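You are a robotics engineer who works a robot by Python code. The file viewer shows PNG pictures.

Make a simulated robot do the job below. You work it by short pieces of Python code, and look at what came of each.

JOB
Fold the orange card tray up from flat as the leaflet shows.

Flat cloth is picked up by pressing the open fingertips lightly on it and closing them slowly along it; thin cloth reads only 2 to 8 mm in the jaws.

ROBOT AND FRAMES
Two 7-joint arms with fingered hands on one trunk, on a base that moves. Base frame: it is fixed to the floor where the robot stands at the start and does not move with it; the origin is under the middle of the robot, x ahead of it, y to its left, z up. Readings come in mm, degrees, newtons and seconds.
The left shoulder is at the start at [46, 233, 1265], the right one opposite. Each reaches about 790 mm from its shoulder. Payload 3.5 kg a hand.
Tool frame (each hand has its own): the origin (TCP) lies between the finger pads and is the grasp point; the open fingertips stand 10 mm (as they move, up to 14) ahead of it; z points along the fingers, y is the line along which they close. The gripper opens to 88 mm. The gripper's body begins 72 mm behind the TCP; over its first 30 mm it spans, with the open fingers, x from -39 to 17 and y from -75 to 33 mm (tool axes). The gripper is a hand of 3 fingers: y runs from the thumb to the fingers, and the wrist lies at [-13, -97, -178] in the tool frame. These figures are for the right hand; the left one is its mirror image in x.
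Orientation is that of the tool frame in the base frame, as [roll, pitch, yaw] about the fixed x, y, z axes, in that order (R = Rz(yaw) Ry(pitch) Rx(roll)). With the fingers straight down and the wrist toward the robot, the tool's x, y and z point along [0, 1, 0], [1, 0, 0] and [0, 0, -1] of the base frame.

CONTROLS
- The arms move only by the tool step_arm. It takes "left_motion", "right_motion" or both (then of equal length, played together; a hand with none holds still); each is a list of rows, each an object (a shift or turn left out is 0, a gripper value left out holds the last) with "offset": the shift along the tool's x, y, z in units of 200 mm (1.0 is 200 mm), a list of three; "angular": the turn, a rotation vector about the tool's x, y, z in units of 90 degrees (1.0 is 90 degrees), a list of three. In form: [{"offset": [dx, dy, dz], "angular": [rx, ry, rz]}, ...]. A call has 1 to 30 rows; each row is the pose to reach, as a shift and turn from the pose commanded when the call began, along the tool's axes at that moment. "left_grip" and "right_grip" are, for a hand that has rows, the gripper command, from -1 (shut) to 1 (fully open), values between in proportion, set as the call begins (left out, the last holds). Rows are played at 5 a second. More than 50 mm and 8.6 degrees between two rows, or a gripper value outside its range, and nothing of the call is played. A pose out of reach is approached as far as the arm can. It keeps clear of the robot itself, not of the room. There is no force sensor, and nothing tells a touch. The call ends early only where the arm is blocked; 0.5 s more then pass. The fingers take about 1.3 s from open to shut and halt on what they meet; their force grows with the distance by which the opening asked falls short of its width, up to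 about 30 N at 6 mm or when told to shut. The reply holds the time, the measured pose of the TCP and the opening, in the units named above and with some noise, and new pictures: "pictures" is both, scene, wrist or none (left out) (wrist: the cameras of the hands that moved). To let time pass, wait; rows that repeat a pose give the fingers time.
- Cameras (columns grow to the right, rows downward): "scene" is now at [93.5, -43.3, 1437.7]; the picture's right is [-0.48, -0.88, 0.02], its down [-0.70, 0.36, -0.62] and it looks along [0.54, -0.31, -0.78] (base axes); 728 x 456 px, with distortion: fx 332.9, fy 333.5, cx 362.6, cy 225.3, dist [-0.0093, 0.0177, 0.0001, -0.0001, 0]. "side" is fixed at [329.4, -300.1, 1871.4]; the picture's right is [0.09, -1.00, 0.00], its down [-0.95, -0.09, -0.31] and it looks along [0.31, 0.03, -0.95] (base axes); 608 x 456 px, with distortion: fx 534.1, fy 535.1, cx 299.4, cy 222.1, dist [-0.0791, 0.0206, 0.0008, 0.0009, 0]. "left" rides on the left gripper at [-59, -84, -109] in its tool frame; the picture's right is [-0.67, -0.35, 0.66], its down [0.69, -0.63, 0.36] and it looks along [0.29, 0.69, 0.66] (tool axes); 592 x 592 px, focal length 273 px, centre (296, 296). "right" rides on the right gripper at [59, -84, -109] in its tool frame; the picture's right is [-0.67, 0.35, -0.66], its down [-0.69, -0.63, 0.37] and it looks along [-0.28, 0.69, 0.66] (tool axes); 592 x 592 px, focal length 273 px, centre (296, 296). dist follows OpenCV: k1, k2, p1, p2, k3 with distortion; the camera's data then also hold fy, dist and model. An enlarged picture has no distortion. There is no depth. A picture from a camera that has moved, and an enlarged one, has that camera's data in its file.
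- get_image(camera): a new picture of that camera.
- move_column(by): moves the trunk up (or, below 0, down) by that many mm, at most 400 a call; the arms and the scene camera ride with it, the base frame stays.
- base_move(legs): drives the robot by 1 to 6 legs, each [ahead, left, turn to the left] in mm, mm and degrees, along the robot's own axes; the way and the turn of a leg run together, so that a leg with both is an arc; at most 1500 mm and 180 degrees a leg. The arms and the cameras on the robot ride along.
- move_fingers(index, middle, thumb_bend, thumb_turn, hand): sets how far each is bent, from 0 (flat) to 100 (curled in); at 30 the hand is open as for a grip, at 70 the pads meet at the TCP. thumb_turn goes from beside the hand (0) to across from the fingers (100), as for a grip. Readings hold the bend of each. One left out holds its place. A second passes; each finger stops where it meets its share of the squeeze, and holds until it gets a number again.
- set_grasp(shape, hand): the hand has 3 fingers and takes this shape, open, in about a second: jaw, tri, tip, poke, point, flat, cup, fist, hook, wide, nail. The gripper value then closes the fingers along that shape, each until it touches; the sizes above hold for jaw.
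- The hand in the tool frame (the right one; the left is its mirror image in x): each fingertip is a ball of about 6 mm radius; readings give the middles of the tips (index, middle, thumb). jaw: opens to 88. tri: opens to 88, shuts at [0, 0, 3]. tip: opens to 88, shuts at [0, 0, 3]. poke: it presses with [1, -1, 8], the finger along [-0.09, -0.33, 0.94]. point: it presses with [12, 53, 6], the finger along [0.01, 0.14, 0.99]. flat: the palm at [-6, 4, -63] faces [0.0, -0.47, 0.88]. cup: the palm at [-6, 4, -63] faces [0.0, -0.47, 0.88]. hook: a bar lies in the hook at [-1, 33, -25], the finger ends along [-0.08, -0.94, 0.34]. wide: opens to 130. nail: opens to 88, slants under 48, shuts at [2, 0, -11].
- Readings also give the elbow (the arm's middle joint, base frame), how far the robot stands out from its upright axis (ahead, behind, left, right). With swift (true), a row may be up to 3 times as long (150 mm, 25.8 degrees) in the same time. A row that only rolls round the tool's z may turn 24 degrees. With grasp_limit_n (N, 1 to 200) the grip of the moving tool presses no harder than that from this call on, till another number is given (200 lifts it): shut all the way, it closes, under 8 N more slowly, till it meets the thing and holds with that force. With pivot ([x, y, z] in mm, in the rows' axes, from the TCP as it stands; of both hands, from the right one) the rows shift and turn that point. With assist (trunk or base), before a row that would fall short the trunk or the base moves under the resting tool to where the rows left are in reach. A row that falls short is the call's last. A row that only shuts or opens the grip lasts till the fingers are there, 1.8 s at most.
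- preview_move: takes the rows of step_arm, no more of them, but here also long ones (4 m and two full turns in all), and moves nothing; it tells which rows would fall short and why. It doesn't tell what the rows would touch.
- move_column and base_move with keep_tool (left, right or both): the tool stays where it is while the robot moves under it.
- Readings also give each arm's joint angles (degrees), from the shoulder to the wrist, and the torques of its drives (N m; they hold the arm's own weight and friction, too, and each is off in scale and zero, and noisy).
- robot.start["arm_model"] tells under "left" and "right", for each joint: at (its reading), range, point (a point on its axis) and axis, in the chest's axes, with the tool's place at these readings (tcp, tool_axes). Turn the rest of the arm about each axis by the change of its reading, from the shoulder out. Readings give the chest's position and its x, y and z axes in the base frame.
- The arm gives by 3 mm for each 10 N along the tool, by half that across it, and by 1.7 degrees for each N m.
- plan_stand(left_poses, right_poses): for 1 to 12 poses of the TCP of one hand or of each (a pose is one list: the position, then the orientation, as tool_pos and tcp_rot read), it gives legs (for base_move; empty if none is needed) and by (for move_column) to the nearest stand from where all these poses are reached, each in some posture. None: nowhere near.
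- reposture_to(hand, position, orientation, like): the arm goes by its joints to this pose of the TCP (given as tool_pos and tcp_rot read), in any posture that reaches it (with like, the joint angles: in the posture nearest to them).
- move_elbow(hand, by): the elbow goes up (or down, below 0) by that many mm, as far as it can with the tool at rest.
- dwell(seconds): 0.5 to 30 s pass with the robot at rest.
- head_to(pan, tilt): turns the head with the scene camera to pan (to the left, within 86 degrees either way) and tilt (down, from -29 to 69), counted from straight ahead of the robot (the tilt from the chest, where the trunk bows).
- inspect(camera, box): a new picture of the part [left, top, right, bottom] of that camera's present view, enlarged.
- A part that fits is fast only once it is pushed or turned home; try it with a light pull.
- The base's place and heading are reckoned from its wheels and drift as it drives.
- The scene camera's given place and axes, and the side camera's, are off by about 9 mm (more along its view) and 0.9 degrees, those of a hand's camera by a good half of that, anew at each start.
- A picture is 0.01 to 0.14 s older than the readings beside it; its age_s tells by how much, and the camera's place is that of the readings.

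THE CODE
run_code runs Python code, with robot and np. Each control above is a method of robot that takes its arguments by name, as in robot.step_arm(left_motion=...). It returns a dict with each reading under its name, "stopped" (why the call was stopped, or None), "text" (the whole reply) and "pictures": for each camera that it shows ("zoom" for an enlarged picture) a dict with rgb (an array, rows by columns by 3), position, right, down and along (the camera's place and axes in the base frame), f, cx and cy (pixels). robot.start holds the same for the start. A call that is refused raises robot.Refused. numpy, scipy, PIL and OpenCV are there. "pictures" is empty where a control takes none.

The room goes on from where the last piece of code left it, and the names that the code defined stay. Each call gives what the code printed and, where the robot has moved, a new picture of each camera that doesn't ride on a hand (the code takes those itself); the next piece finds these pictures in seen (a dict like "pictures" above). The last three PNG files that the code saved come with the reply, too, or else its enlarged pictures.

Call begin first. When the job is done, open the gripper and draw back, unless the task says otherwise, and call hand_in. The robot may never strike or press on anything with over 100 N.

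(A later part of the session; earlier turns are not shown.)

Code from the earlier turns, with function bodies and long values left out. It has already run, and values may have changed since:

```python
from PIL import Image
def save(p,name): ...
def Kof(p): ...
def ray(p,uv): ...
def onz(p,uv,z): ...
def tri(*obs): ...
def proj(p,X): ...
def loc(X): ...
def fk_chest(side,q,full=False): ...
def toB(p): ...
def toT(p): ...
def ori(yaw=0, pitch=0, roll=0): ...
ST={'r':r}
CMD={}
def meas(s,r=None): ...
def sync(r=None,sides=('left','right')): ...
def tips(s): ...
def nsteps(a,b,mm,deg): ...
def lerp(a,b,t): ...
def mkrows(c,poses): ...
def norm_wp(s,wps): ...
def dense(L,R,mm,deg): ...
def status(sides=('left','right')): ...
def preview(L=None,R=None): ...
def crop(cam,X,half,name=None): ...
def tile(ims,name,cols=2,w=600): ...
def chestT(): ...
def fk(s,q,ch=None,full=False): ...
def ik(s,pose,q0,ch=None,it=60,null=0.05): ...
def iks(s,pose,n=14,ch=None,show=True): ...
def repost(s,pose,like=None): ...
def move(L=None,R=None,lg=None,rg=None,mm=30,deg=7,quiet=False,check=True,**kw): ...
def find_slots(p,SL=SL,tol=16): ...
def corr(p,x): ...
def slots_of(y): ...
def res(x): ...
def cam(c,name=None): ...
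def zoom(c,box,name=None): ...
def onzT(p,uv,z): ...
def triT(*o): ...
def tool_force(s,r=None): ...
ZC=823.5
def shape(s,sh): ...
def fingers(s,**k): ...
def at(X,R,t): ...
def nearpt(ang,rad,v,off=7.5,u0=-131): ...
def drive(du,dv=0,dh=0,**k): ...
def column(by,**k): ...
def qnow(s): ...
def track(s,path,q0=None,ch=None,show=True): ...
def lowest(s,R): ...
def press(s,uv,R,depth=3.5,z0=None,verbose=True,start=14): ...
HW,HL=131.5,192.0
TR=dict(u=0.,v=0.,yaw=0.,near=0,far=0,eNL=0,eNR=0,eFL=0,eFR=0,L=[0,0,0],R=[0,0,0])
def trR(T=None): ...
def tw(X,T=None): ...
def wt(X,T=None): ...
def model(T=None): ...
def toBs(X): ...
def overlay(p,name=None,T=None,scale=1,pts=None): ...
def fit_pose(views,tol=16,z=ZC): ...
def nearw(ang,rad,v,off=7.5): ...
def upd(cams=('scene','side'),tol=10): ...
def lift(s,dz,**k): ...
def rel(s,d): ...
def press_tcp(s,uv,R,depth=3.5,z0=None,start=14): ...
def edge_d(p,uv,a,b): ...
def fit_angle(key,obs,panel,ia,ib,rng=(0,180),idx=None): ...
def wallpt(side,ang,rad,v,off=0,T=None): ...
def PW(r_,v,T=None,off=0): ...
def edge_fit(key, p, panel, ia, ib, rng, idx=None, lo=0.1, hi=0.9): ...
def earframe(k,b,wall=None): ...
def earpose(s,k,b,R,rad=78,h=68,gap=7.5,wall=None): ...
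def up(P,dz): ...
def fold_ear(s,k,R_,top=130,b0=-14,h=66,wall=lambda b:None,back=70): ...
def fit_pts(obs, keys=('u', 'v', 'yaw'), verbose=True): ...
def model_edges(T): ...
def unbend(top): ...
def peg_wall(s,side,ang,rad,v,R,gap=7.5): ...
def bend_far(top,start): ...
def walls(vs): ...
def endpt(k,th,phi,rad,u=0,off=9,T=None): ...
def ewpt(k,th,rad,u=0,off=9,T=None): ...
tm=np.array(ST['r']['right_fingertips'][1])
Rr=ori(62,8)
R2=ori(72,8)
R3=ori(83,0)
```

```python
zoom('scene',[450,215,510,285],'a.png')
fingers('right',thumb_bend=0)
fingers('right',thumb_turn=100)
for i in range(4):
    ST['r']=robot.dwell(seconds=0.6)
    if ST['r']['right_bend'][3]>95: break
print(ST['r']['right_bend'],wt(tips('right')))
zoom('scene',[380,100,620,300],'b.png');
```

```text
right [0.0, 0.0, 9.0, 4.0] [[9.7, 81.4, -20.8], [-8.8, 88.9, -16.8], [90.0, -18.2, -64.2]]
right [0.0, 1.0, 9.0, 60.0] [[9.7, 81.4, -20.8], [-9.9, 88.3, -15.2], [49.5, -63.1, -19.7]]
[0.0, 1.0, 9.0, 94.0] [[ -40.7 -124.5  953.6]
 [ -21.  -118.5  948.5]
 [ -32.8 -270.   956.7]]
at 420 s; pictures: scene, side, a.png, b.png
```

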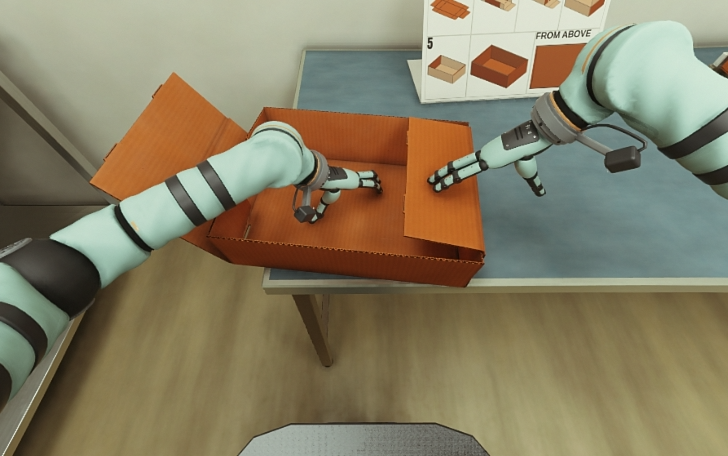

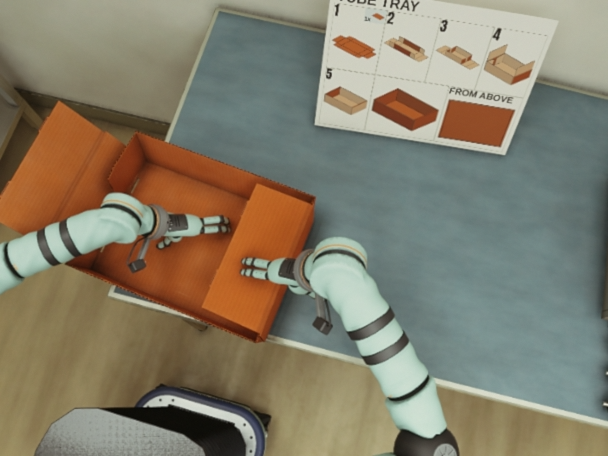

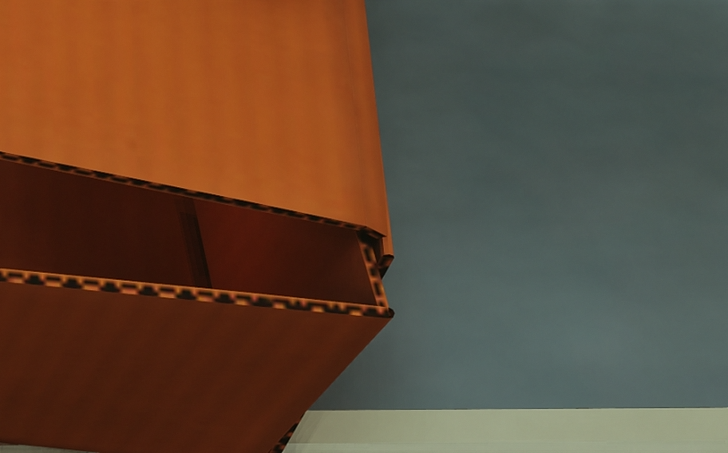

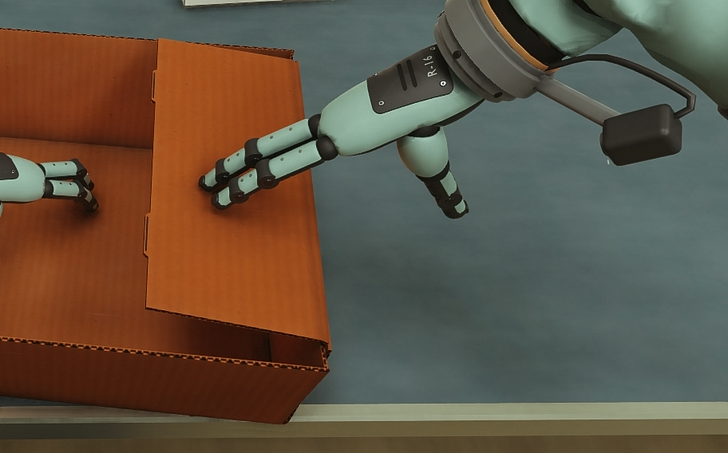

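```python
def xs(k,X):
    w=wt(X);sg=1 if k=='L' else -1
    return np.stack([w[...,0],HL-sg*w[...,1],w[...,2]-ZC],-1)
def pinch(k,f,t,u=0,mm=7,full=130,pitch=None,**kw):
    s='left' if k=='L' else 'right';sg=1 if k=='L' else -1
    f=np.array(f,float);t=np.array(t,float);d=f-t;op=np.linalg.norm(d)-12
    pit=np.degrees(np.arctan2(d[1],d[0])) if pitch is None else pitch
    R=ori(TR['yaw']-90*sg,pit);m=(f+t)/2
    zt=np.interp(op,[0,70,88,110,130],[3,3,2,-4,-12])
    P=at(tw([u,sg*(HL-m[0]),ZC+m[1]]),R,[0,0,zt])
    g=float(np.clip(2*op/full-1,-1,1))
    move(**{k:[P,P],('lg' if k=='L' else 'rg'):g},mm=mm,deg=4,quiet=True,**kw)
    r=ST['r'];print('op %.0f->%.0f'%(op,r[s+'_opening']),'tips(u,x,z)',xs(k,tips(s)).round(0).tolist(),'err',meas(s)[0]-CMD[s][0],r[s+'_bend'],r[s+'_joint torques'][4:])
move(R=rel('right',trR()@[10,8,2]),mm=6,quiet=True)
shape('right','wide');print(xs('R',tips('right')))
pinch('R',(78,123),(-64,118),u=-10)
pinch('R',(80,121),(-42,106),u=-5)
pinch('R',(80,119),(-24,98),u=0)
pinch('R',(80,116),(-11,92),u=0)
zoom('scene',[380,100,620,300],'b.png');cam('left','c.png');cam('right','a.png');
```

```text
right wide [13.0, 16.0, 0.0, 100.0] [[5.1, 70.2, -13.4], [-8.9, 69.9, -10.9], [0.1, -70.8, -12.9]]
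[[-25.1  63.3 124.5]
 [-11.1  62.6 122.1]
 [-20.9 -76.5 143.4]]
op 130->130 tips(u,x,z) [[-15.0, 78.0, 126.0], [1.0, 79.0, 124.0], [-10.0, -62.0, 120.0]] err [0.7 1.2 1.4] [13.0, 15.0, 0.0, 100.0] [0.13, 0.13, 0.1]
op 111->113 tips(u,x,z) [[-10.0, 80.0, 125.0], [4.0, 82.0, 124.0], [-4.0, -43.0, 110.0]] err [0.1 0.7 2.4] [22.0, 21.0, 0.0, 100.0] [-0.01, 0.03, 0.04]
op 94->93 tips(u,x,z) [[-6.0, 79.0, 120.0], [8.0, 81.0, 121.0], [-1.0, -24.0, 101.0]] err [-1.  -0.1  1.8] [29.0, 27.0, 38.0, 97.0] [0.22, 0.02, 0.09]
op 82->77 tips(u,x,z) [[-6.0, 73.0, 115.0], [9.0, 76.0, 115.0], [-0.0, -4.0, 94.0]] err [-0.5 -1.1  1.4] [37.0, 36.0, 35.0, 98.0] [0.3, 0.24, 0.04]
at 428 s; pictures: scene, side, b.png, c.png, a.png
```

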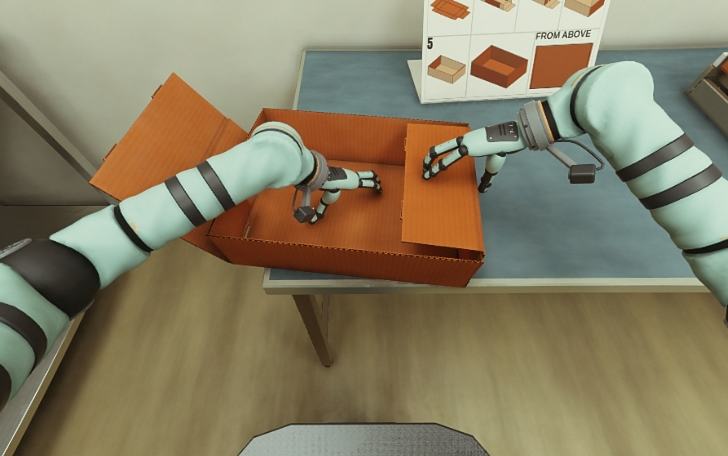

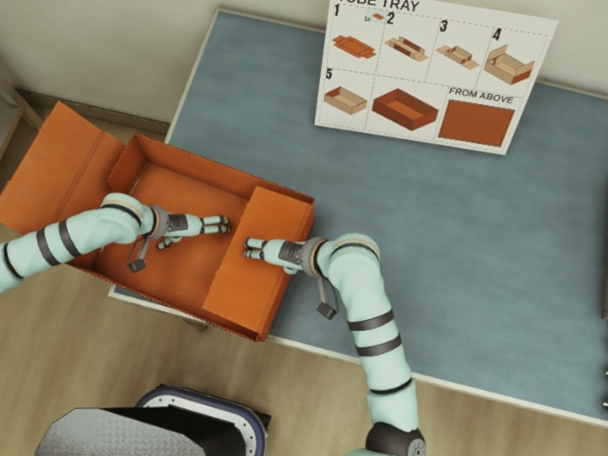

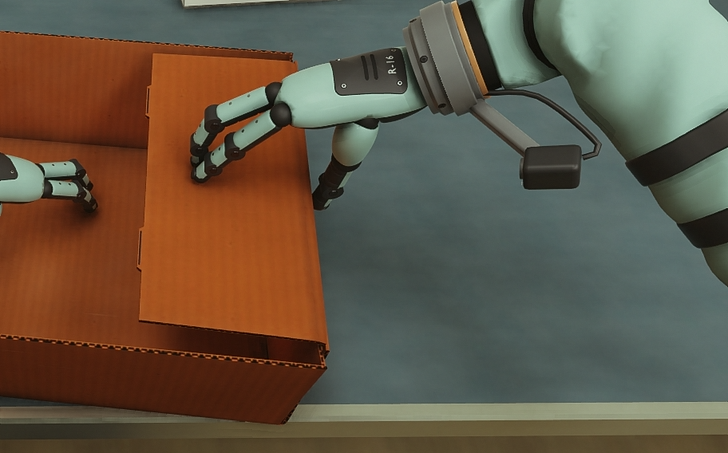

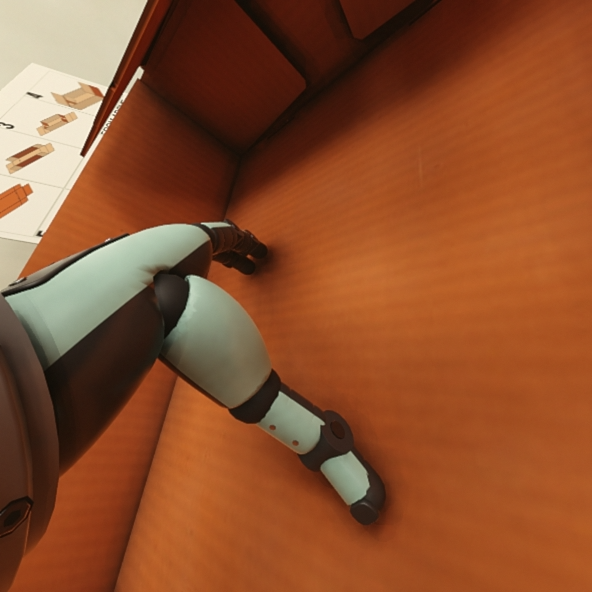

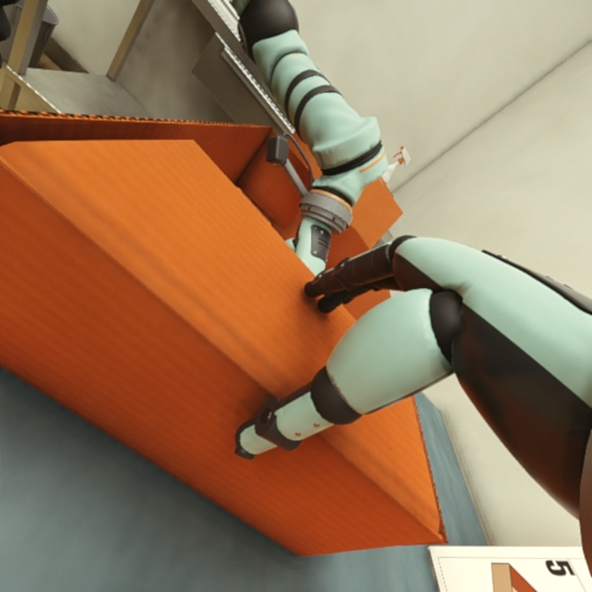

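```python
pinch('R',(78,105),(-16,88))
pinch('R',(72,94),(-15,83))
zoom('left',[120,0,440,220],'a.png')
pinch('R',(62,83),(-14,77))
zoom('scene',[380,100,620,300],'b.png');zoom('left',[120,0,440,220],'c.png');
```

```text
op 84->83 tips(u,x,z) [[-5.0, 78.0, 107.0], [8.0, 80.0, 108.0], [-0.0, -16.0, 91.0]] err [-0.8 -0.1  2.4] [33.0, 31.0, 33.0, 97.0] [-0.14, -0.09, -0.01]
op 76->77 tips(u,x,z) [[-6.0, 76.0, 96.0], [9.0, 71.0, 94.0], [-0.0, -18.0, 84.0]] err [-0.2  0.   1.6] [34.0, 36.0, 35.0, 98.0] [0.12, 0.12, 0.01]
op 64->54 tips(u,x,z) [[-7.0, 55.0, 82.0], [7.0, 57.0, 82.0], [-2.0, -7.0, 78.0]] err [-2.1 -0.7  0.2] [46.0, 45.0, 45.0, 99.0] [-0.09, -0.05, 0.02]
at 431 s; pictures: scene, side, a.png, b.png, c.png
```

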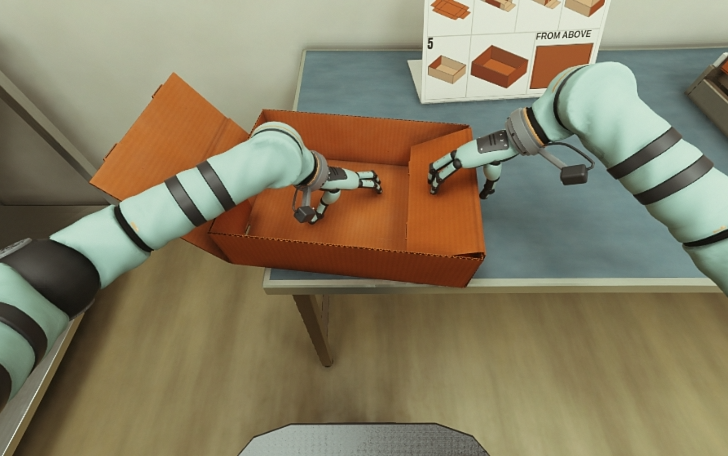

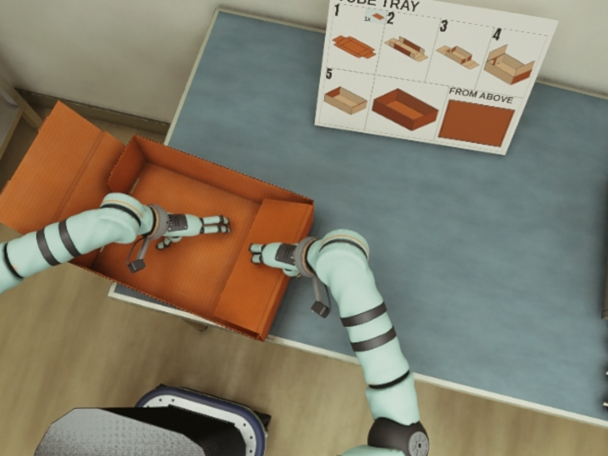

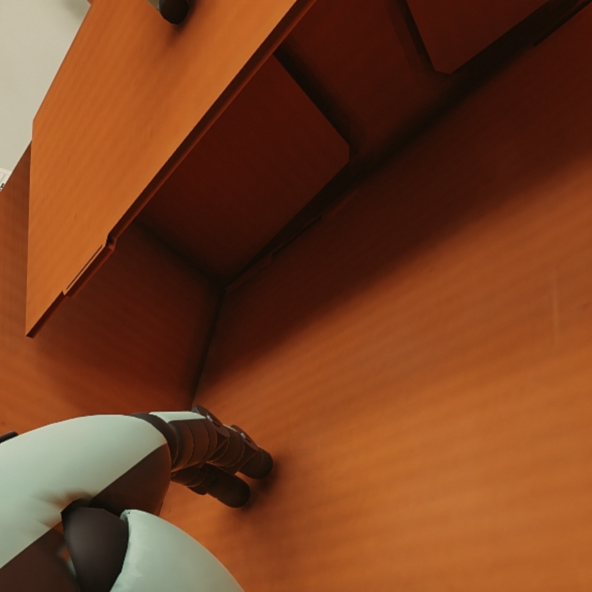

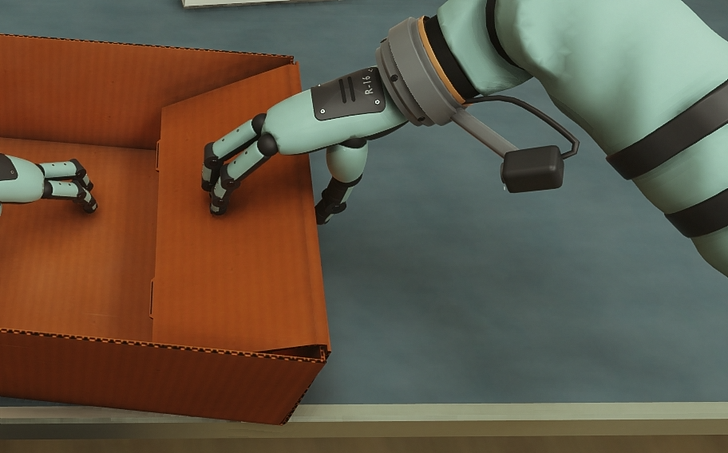

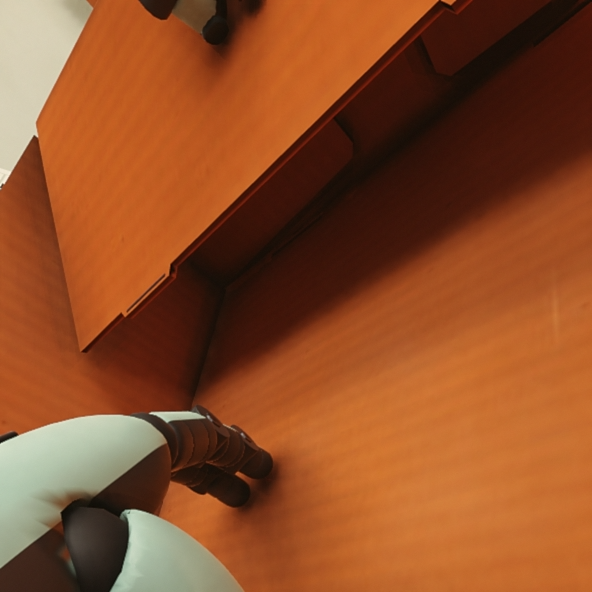

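```python
pinch('R',(48,75),(-13,72))
zoom('left',[120,0,440,220],'a.png')
pinch('R',(36,69),(-12,68))
zoom('scene',[400,100,560,300],'b.png');zoom('left',[160,0,440,220],'c.png');
```

```text
op 49->50 tips(u,x,z) [[-5.0, 52.0, 75.0], [8.0, 52.0, 75.0], [0.0, -10.0, 72.0]] err [-0.3  0.1 -0.7] [45.0, 44.0, 49.0, 100.0] [-0.35, -0.28, -0.02]
op 36->44 tips(u,x,z) [[-7.0, 44.0, 70.0], [7.0, 45.0, 70.0], [-1.0, -11.0, 69.0]] err [-1.7  1.4  0.3] [47.0, 46.0, 52.0, 100.0] [-0.45, -0.34, -0.07]
at 434 s; pictures: scene, side, a.png, b.png, c.png
```

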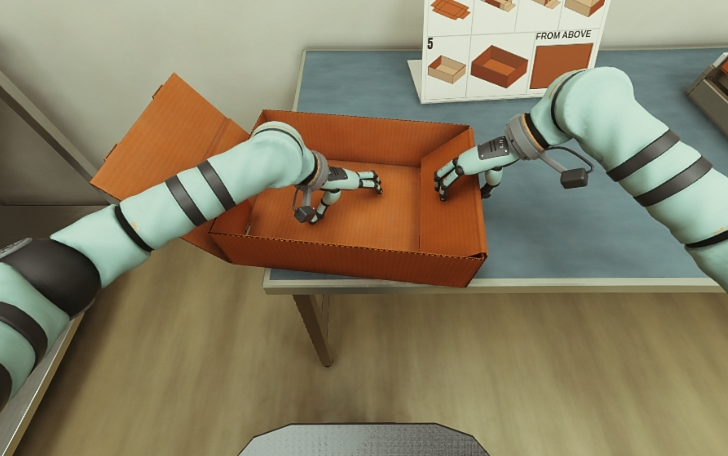

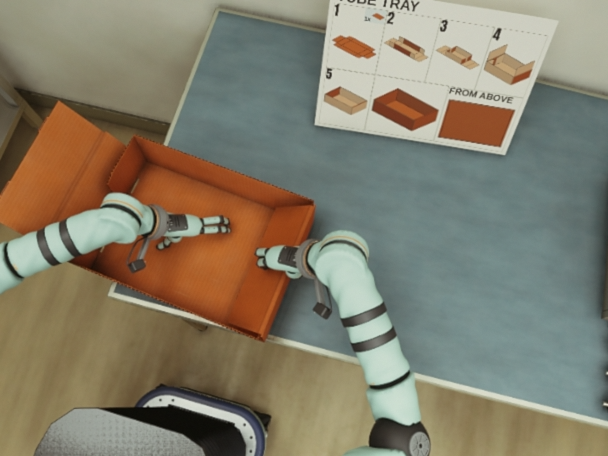

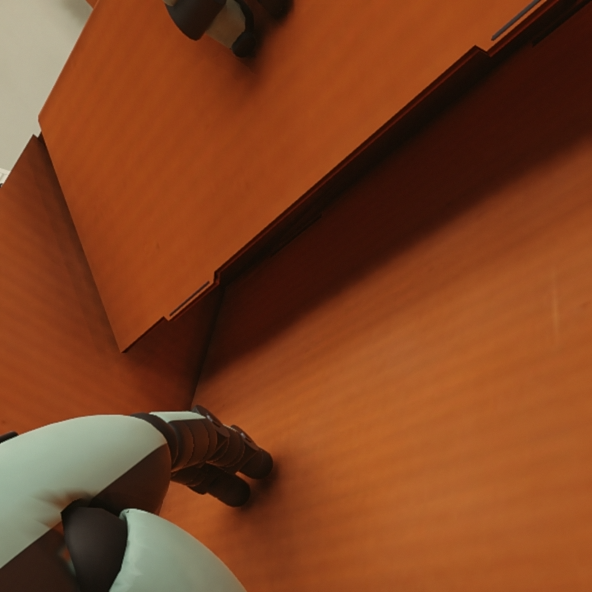

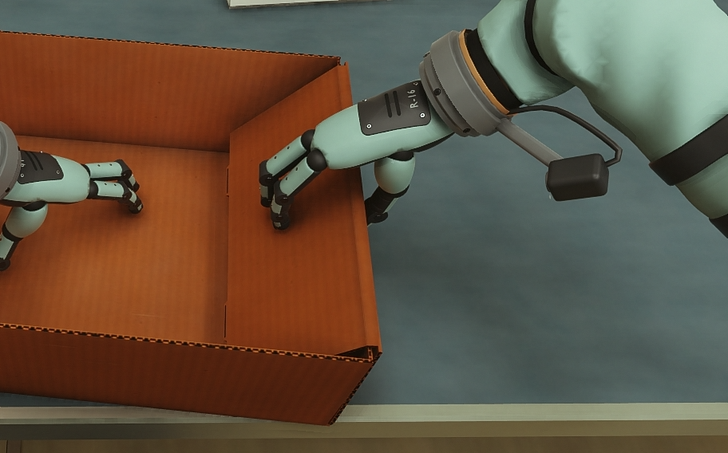

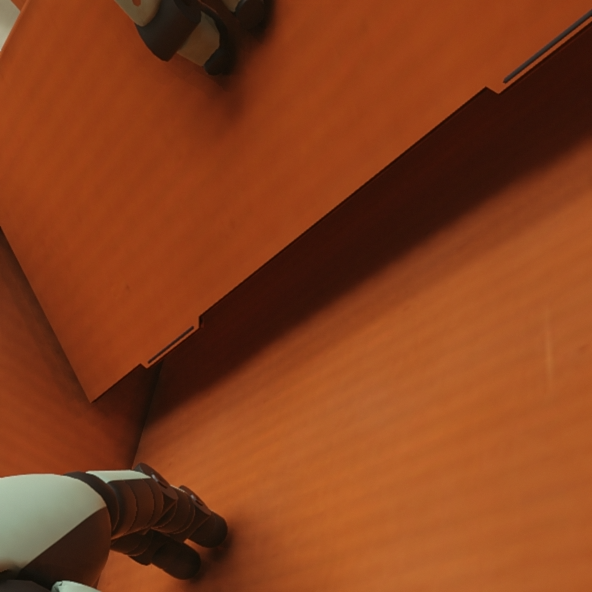

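```python
ST['r']=robot.dwell(seconds=1.0);print(ST['r']['right_opening'],ST['r']['right_bend'],xs('R',tips('right')).round(0))
pinch('R',(28,67),(-10,67))
ST['r']=robot.dwell(seconds=1.0);print(ST['r']['right_opening'],ST['r']['right_bend'],xs('R',tips('right')).round(0))
zoom('scene',[400,100,560,300],'b.png');zoom('left',[160,0,440,220],'c.png');cam('right','a.png');
```

```text
40.6 [49.0, 48.0, 55.0, 100.0] [[ -5.  42.  70.]
 [  9.  42.  70.]
 [ -0. -10.  69.]]
op 26->40 tips(u,x,z) [[-7.0, 39.0, 68.0], [8.0, 41.0, 67.0], [-1.0, -10.0, 69.0]] err [-0.8  2.5  0.5] [49.0, 48.0, 56.0, 100.0] [-0.3, -0.35, 0.0]
39.8 [50.0, 49.0, 56.0, 100.0] [[ -7.  39.  68.]
 [  9.  40.  68.]
 [ -1. -10.  69.]]
at 439 s; pictures: scene, side, b.png, c.png, a.png
```

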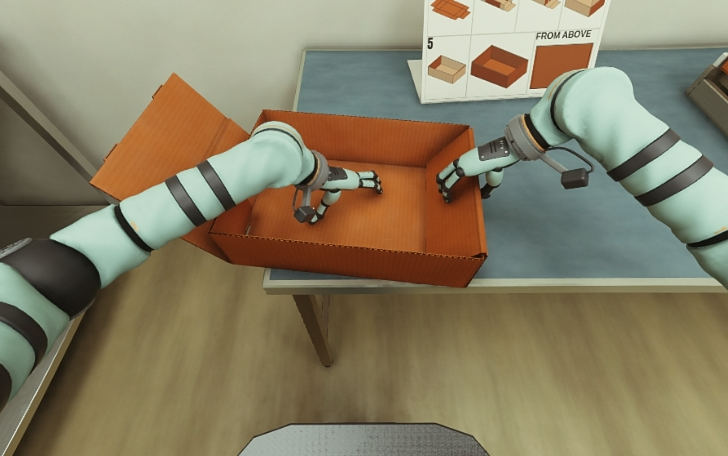

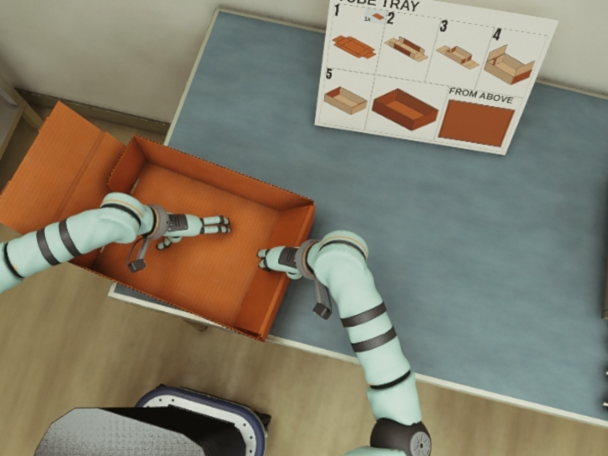

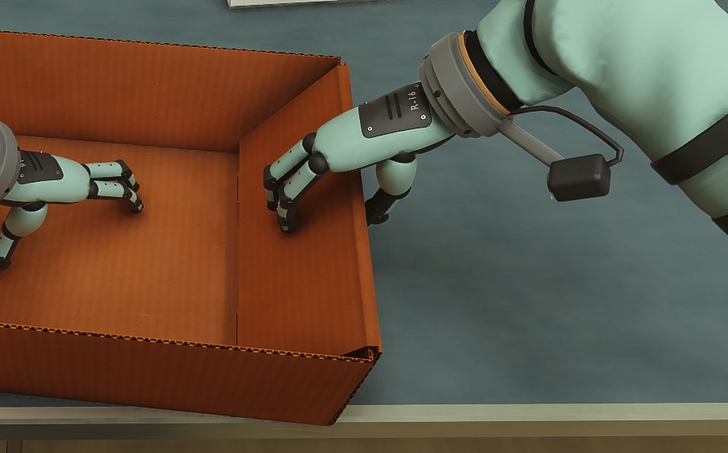

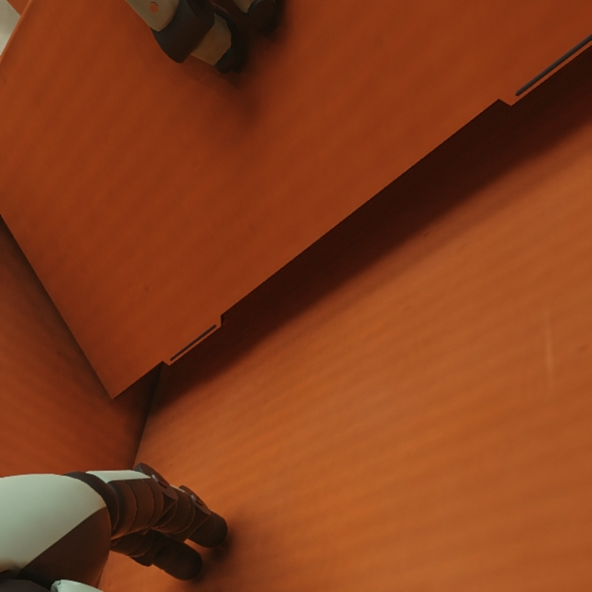

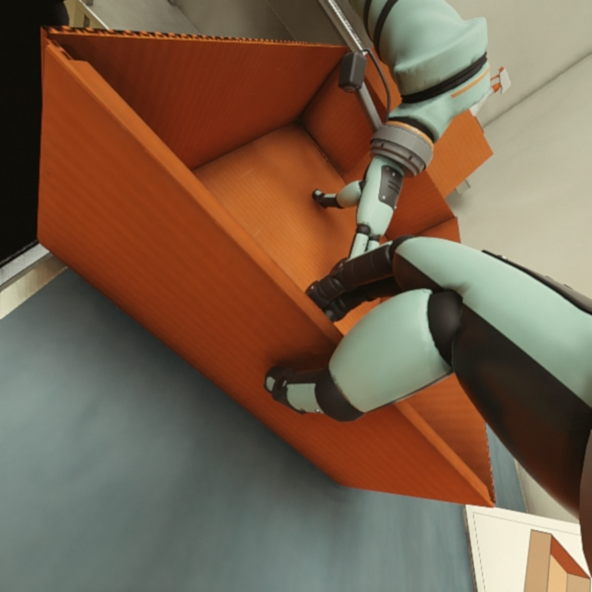

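```python
zoom('right',[25,15,145,135],'a.png');zoom('side',[235,290,305,345],'b.png');zoom('side',[262,185,332,240],'c.png')
print(ST['r']['text'])
```

```text
time_s: 437.8
left_tool_pos: [618.1, -67.8, 817.0]
left_tcp_rot: [179.0, -0.1, 20.4]
left_opening: 129.7
left_shape: wide
left_bend: [13.0, 15.0, 0.0, 100.0]
left_fingertips: [[-5.2, 70.2, -13.0], [8.8, 70.8, -11.4], [-2.2, -70.9, -13.6]]
left_joint angles: [56.6, 32.3, -51.1, 84.4, 79.3, -64.5, 9.4]
left_joint torques: [6.38, 5.74, 1.31, 0.86, -0.32, -0.69, 0.12]
left_elbow: [442.1, 273.4, 995.8]
right_tool_pos: [549.2, -257.0, 894.0]
right_tcp_rot: [180.0, 0.3, 163.8]
right_opening: 39.8
right_shape: wide
right_bend: [50.0, 49.0, 56.0, 100.0]
right_fingertips: [[5.6, 27.7, 2.6], [-9.8, 28.6, 3.0], [0.0, -21.1, 1.6]]
right_joint angles: [49.4, 48.2, -31.3, 92.9, 115.7, -92.4, -18.2]
right_joint torques: [12.35, 9.09, 3.48, 2.6, -0.28, -0.32, -0.02]
right_elbow: [272.4, -462.7, 1017.1]
trunk travel left (down, up): [-229.0, 226.0]
robot x, y, heading: [80.9, -1.3, -10.1]
stands out: [596.0, 253.0, 411.0, 498.0]
chest position: [93.1, -4.5, 1152.2]
chest axes: [[0.9752, -0.1737, -0.137], [0.1753, 0.9845, -0.0003], [0.1349, -0.0238, 0.9906]]
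head pan, tilt: [0.0, 48.0]
at 439 s; pictures: a.png, b.png, c.png
```

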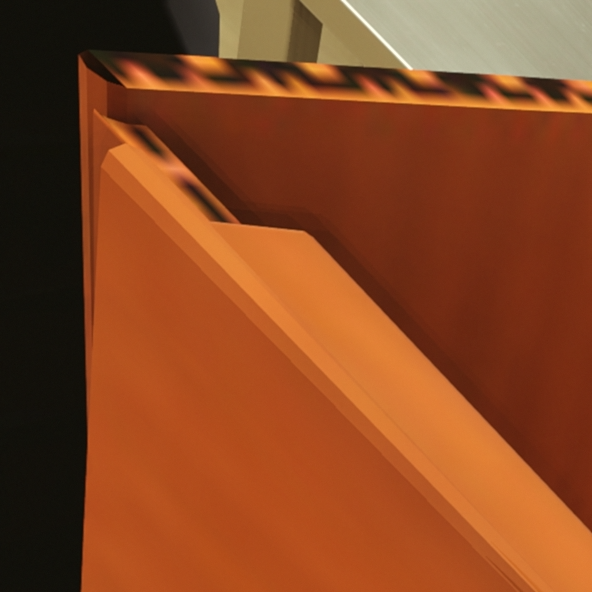

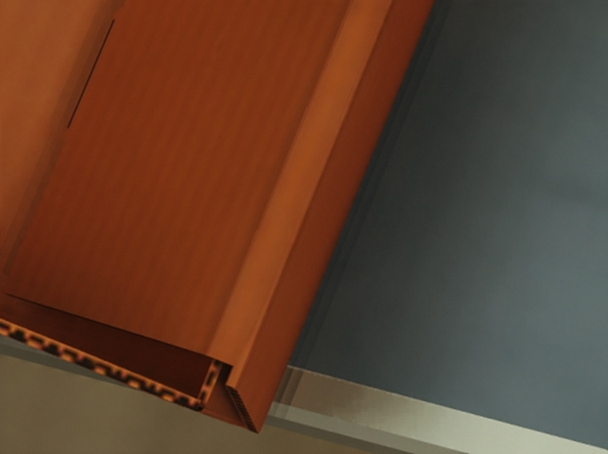

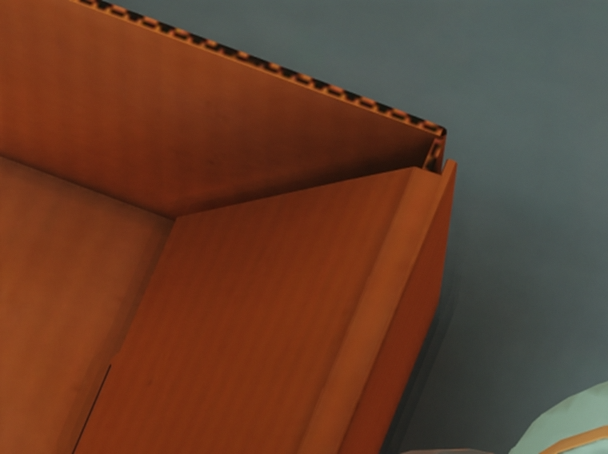

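```python
P=CMD['right']
move(R=[P]*8,rg=-1,grasp_limit_n=20)
print(xs('R',tips('right')).round(0))
ST['r']=robot.dwell(seconds=1.5);print(ST['r']['right_opening'],ST['r']['right_bend'],xs('R',tips('right')).round(0))
zoom('scene',[400,100,560,300],'b.png');zoom('left',[160,0,440,220],'c.png');
```

```text
right pos [-72.4 -15.5 893.5] err [-2.1  1.6  0. ] aerr 0.5 open 33.8 bend [53.0, 53.0, 57.0, 100.0] q [ 49  48 -31  93 116 -92 -18] elb [-310.2 -263.1 1017.1]
[[-7. 35. 67.]
 [ 7. 35. 67.]
 [-2. -7. 68.]]
20.0 [63.0, 62.0, 62.0, 100.0] [[-7. 22. 67.]
 [ 8. 24. 69.]
 [-2. -5. 70.]]
at 442 s; pictures: scene, side, b.png, c.png
```

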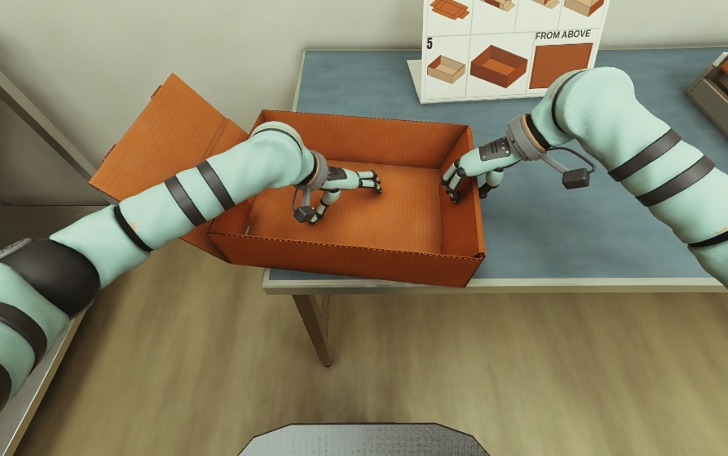

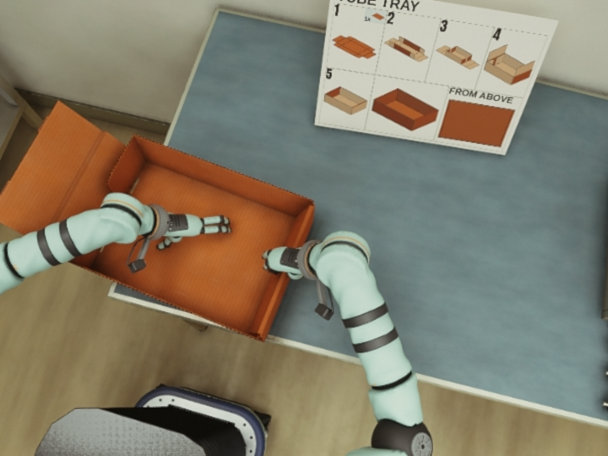

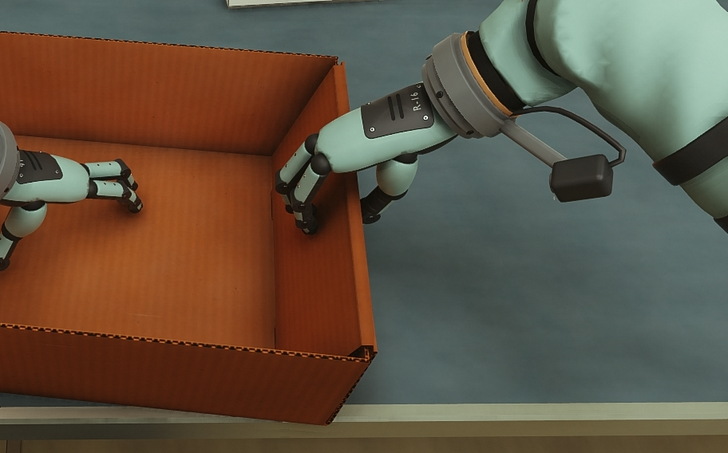

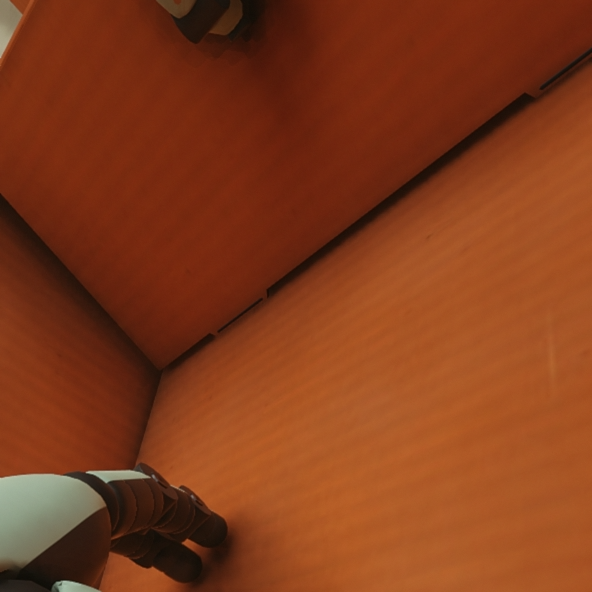

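```python
move(R=[rel('right',trR()@[0,-4,0])]*3,mm=3)
for i in range(3):
    ST['r']=robot.dwell(seconds=1.0);print(ST['r']['right_opening'],ST['r']['right_bend'],xs('R',tips('right')).round(0).tolist())
zoom('scene',[420,150,520,290],'b.png');zoom('left',[200,20,440,180],'c.png');
```

```text
right pos [-72.5 -20.4 893.7] err [-1.8  0.7  0.2] aerr 0.3 open 18.3 bend [62.0, 61.0, 63.0, 100.0] q [ 49  49 -31  93 116 -92 -19] elb [-316.6 -267.2 1020.9]
18.3 [62.0, 61.0, 63.0, 100.0] [[-6.0, 22.0, 67.0], [8.0, 22.0, 67.0], [-1.0, -6.0, 69.0]]
17.9 [61.0, 61.0, 63.0, 100.0] [[-8.0, 22.0, 68.0], [8.0, 22.0, 67.0], [-1.0, -6.0, 69.0]]
17.9 [61.0, 61.0, 63.0, 100.0] [[-8.0, 22.0, 68.0], [8.0, 22.0, 67.0], [-1.0, -6.0, 69.0]]
at 447 s; pictures: scene, side, b.png, c.png
```

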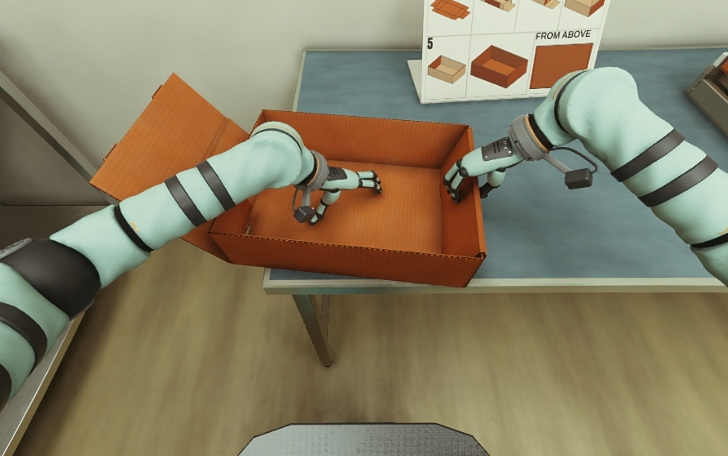

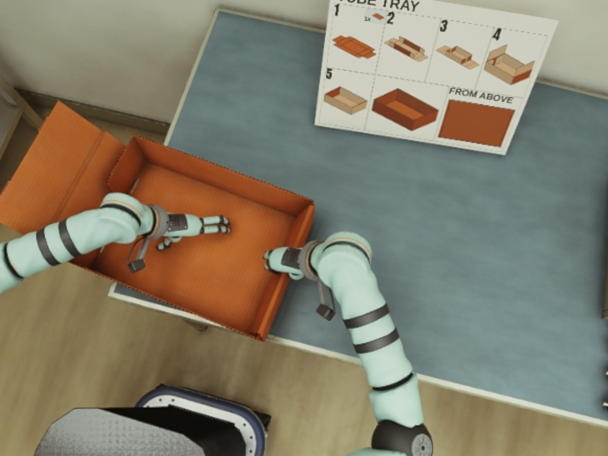

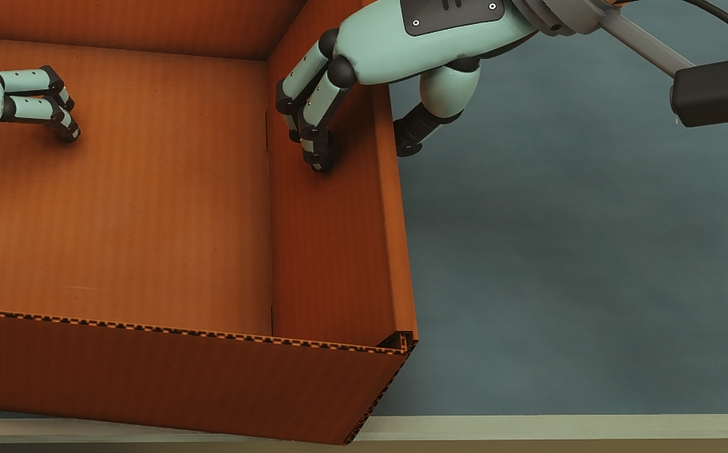

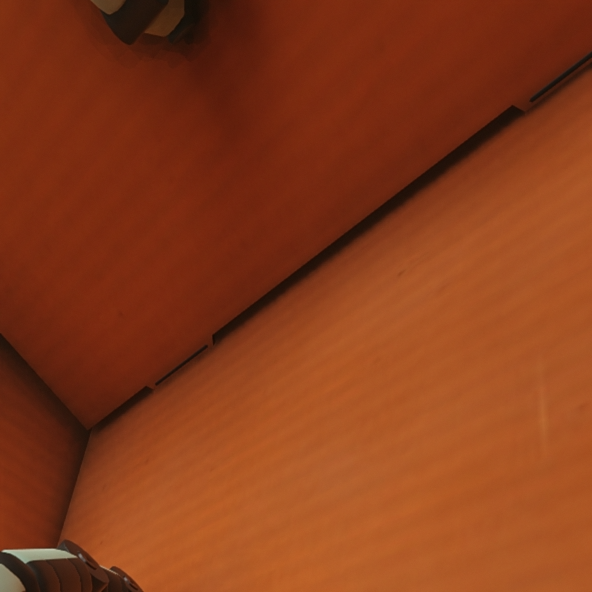

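```python
P=CMD['right']
move(R=[P]*8,rg=-1,grasp_limit_n=200)
for i in range(3):
    ST['r']=robot.dwell(seconds=1.0);print(ST['r']['right_opening'],ST['r']['right_bend'],xs('R',tips('right')).round(0).tolist())
zoom('scene',[420,150,520,290],'b.png');zoom('left',[200,20,440,180],'c.png');
```

```text
right pos [-72.3 -20.5 893.9] err [-1.5  0.6  0.4] aerr 0.3 open 16.0 bend [62.0, 62.0, 63.0, 100.0] q [ 49  49 -31  93 116 -92 -19] elb [-314.2 -265.9 1018.2]
16.0 [62.0, 62.0, 63.0, 100.0] [[-7.0, 20.0, 68.0], [8.0, 22.0, 67.0], [-1.0, -6.0, 69.0]]
15.7 [62.0, 62.0, 64.0, 100.0] [[-7.0, 20.0, 68.0], [8.0, 22.0, 67.0], [-1.0, -6.0, 69.0]]
15.7 [62.0, 62.0, 64.0, 100.0] [[-7.0, 20.0, 68.0], [8.0, 22.0, 67.0], [-1.0, -6.0, 69.0]]
at 451 s; pictures: scene, side, b.png, c.png
```

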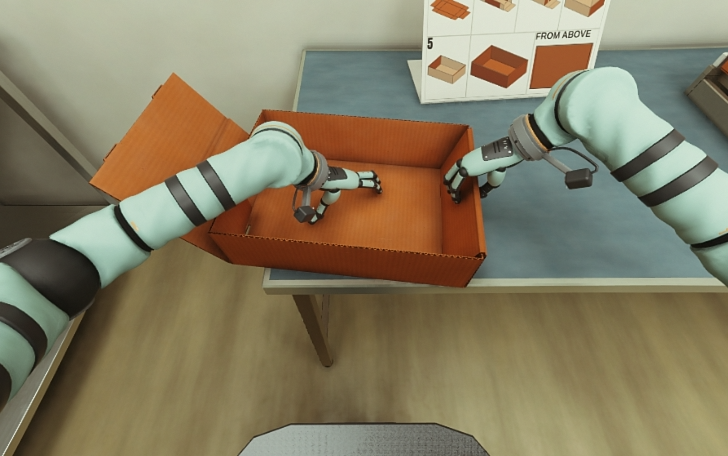

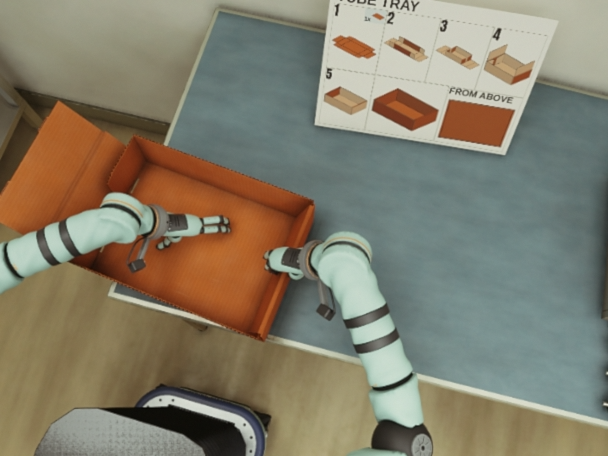

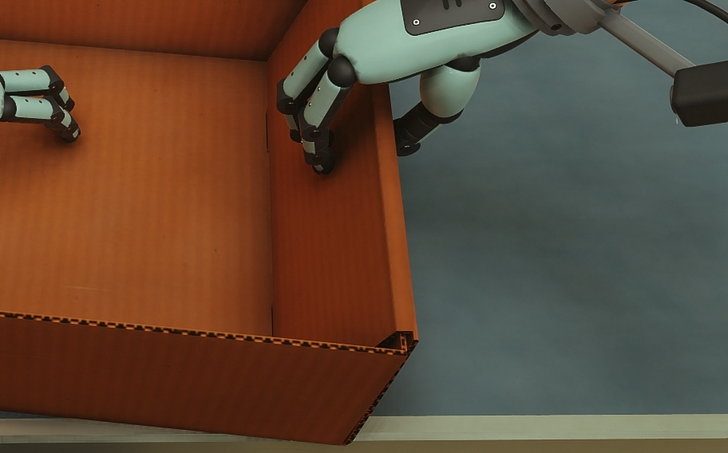

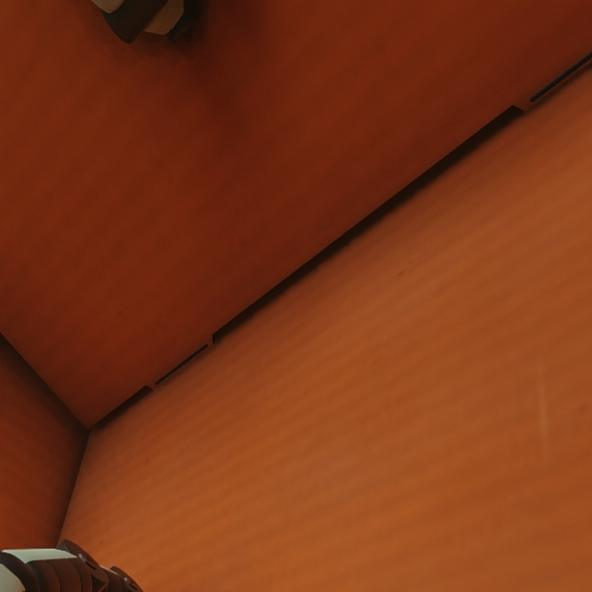

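```python
Za=zoom('left',[200,20,440,180]);Zb=zoom('scene',[420,150,520,290]);Zc=zoom('side',[240,190,330,345],'a.png')
print('corner',[ (xs('R',x),e) for x,e in [triT((Za,(88,428)),(Zb,(266,60)))]])
for nm,uv in (('tabF a',(152,392)),('tabF b',(213,346)),('tabN a',(524,111))): print(nm,xs('R',onzT(Za,uv,ZC)))
for nm,uv in (('tabF a',(266,112)),('tabF b',(267,152)),('tabN a',(272,305))): print(nm,xs('R',onzT(Zb,uv,ZC)))
z=zoom('left',[235,100,295,160],'b.png');im=np.clip(z['rgb'].astype(float)*1.8,0,255).astype(np.uint8);Image.fromarray(im).save('b.png')
z=zoom('left',[380,0,460,80]);im=np.clip(z['rgb'].astype(float)*1.8,0,255).astype(np.uint8);Image.fromarray(im).save('c.png')
```

```text
corner [(array([125.3,  32.5,   0.6]), array([1.2, 1.2]))]
tabF a [81.  41.1  0. ]
tabF b [49.4 41.1  0. ]
tabN a [-54.7  40.7   0. ]
tabF a [83.7 33.6  0. ]
tabF b [52.3 33.7  0. ]
tabN a [-53.7  33.3   0. ]
at 451 s; pictures: a.png, b.png, c.png
```

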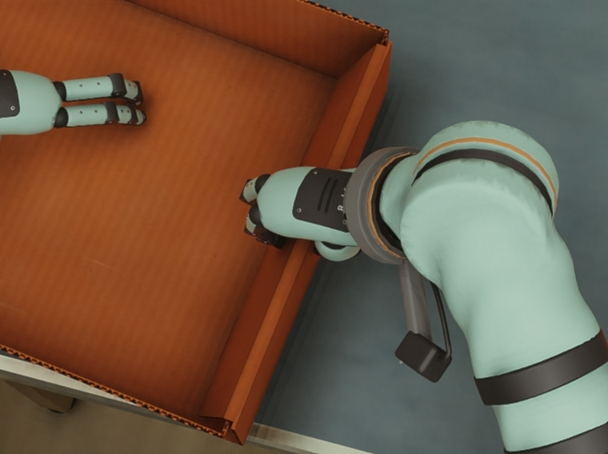

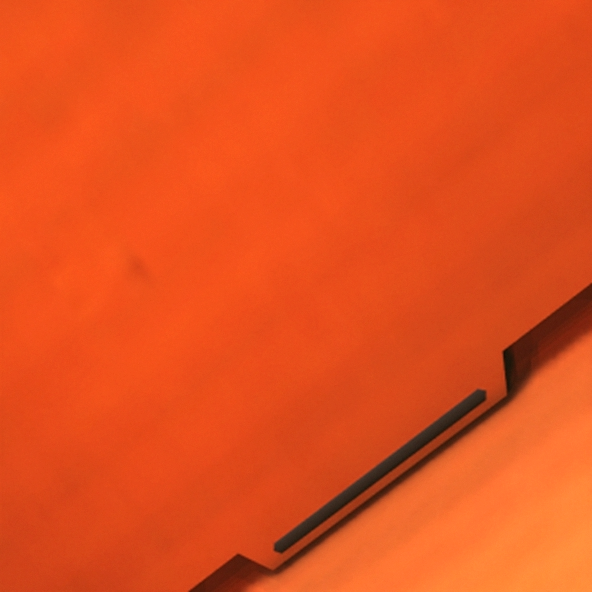

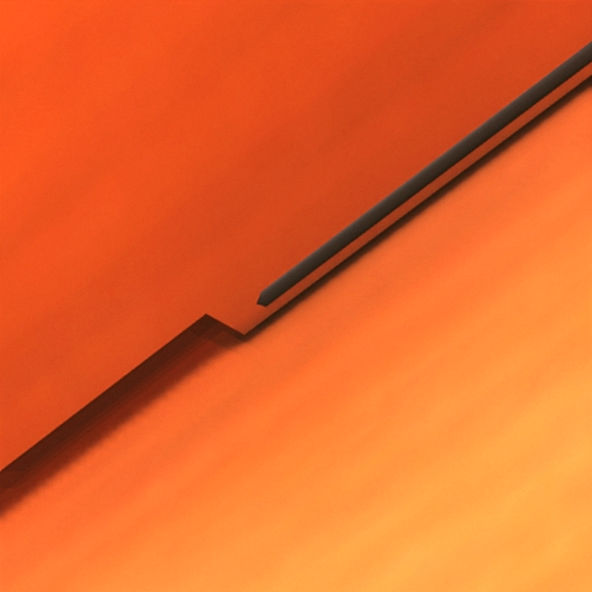

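```python
lift('left',45,quiet=True)
shape('left','flat');ST['r']=robot.dwell(seconds=1.2)
tl=np.array(ST['r']['left_fingertips'][1]);print(ST['r']['left_fingertips'],ST['r']['left_bend'])
def xpt(k,u,x,z):
    sg=1 if k=='L' else -1;return tw([u,sg*(HL-x),ZC+z])
Rl=ori(-88,0)
move(L=[at(xpt('R',8,90,40),Rl,tl),at(xpt('R',8,50,14),Rl,tl)],mm=15)
print(xs('R',tips('left')).round(0),ST['r']['left_joint torques'])
zoom('scene',[340,130,520,290],'b.png');cam('left','c.png');
```

```text
left flat [1.0, 0.0, 32.0, 1.0] [[-9.4, 79.9, -19.6], [10.2, 89.0, -16.4], [-34.8, 47.1, -38.9]]
[[-9.4, 79.9, -19.6], [10.2, 89.0, -16.4], [-34.8, 47.1, -38.9]] [1.0, 0.0, 32.0, 0.0]
left pos [-69.7 109.8 820.3] err [ 1.1 -1.5 -0.8] aerr 0.3 open 80.5 bend [1.0, 0.0, 32.0, 0.0] q [ 63  22 -53  75  97 -73 -16] elb [-245.7  432.8 1004. ]
[[-12.  55.  16.]
 [  9.  48.  13.]
 [-41.  83.  36.]] [11.11, 3.75, 3.65, 3.98, 0.2, 0.66, 0.16]
at 457 s; pictures: scene, side, b.png, c.png
```

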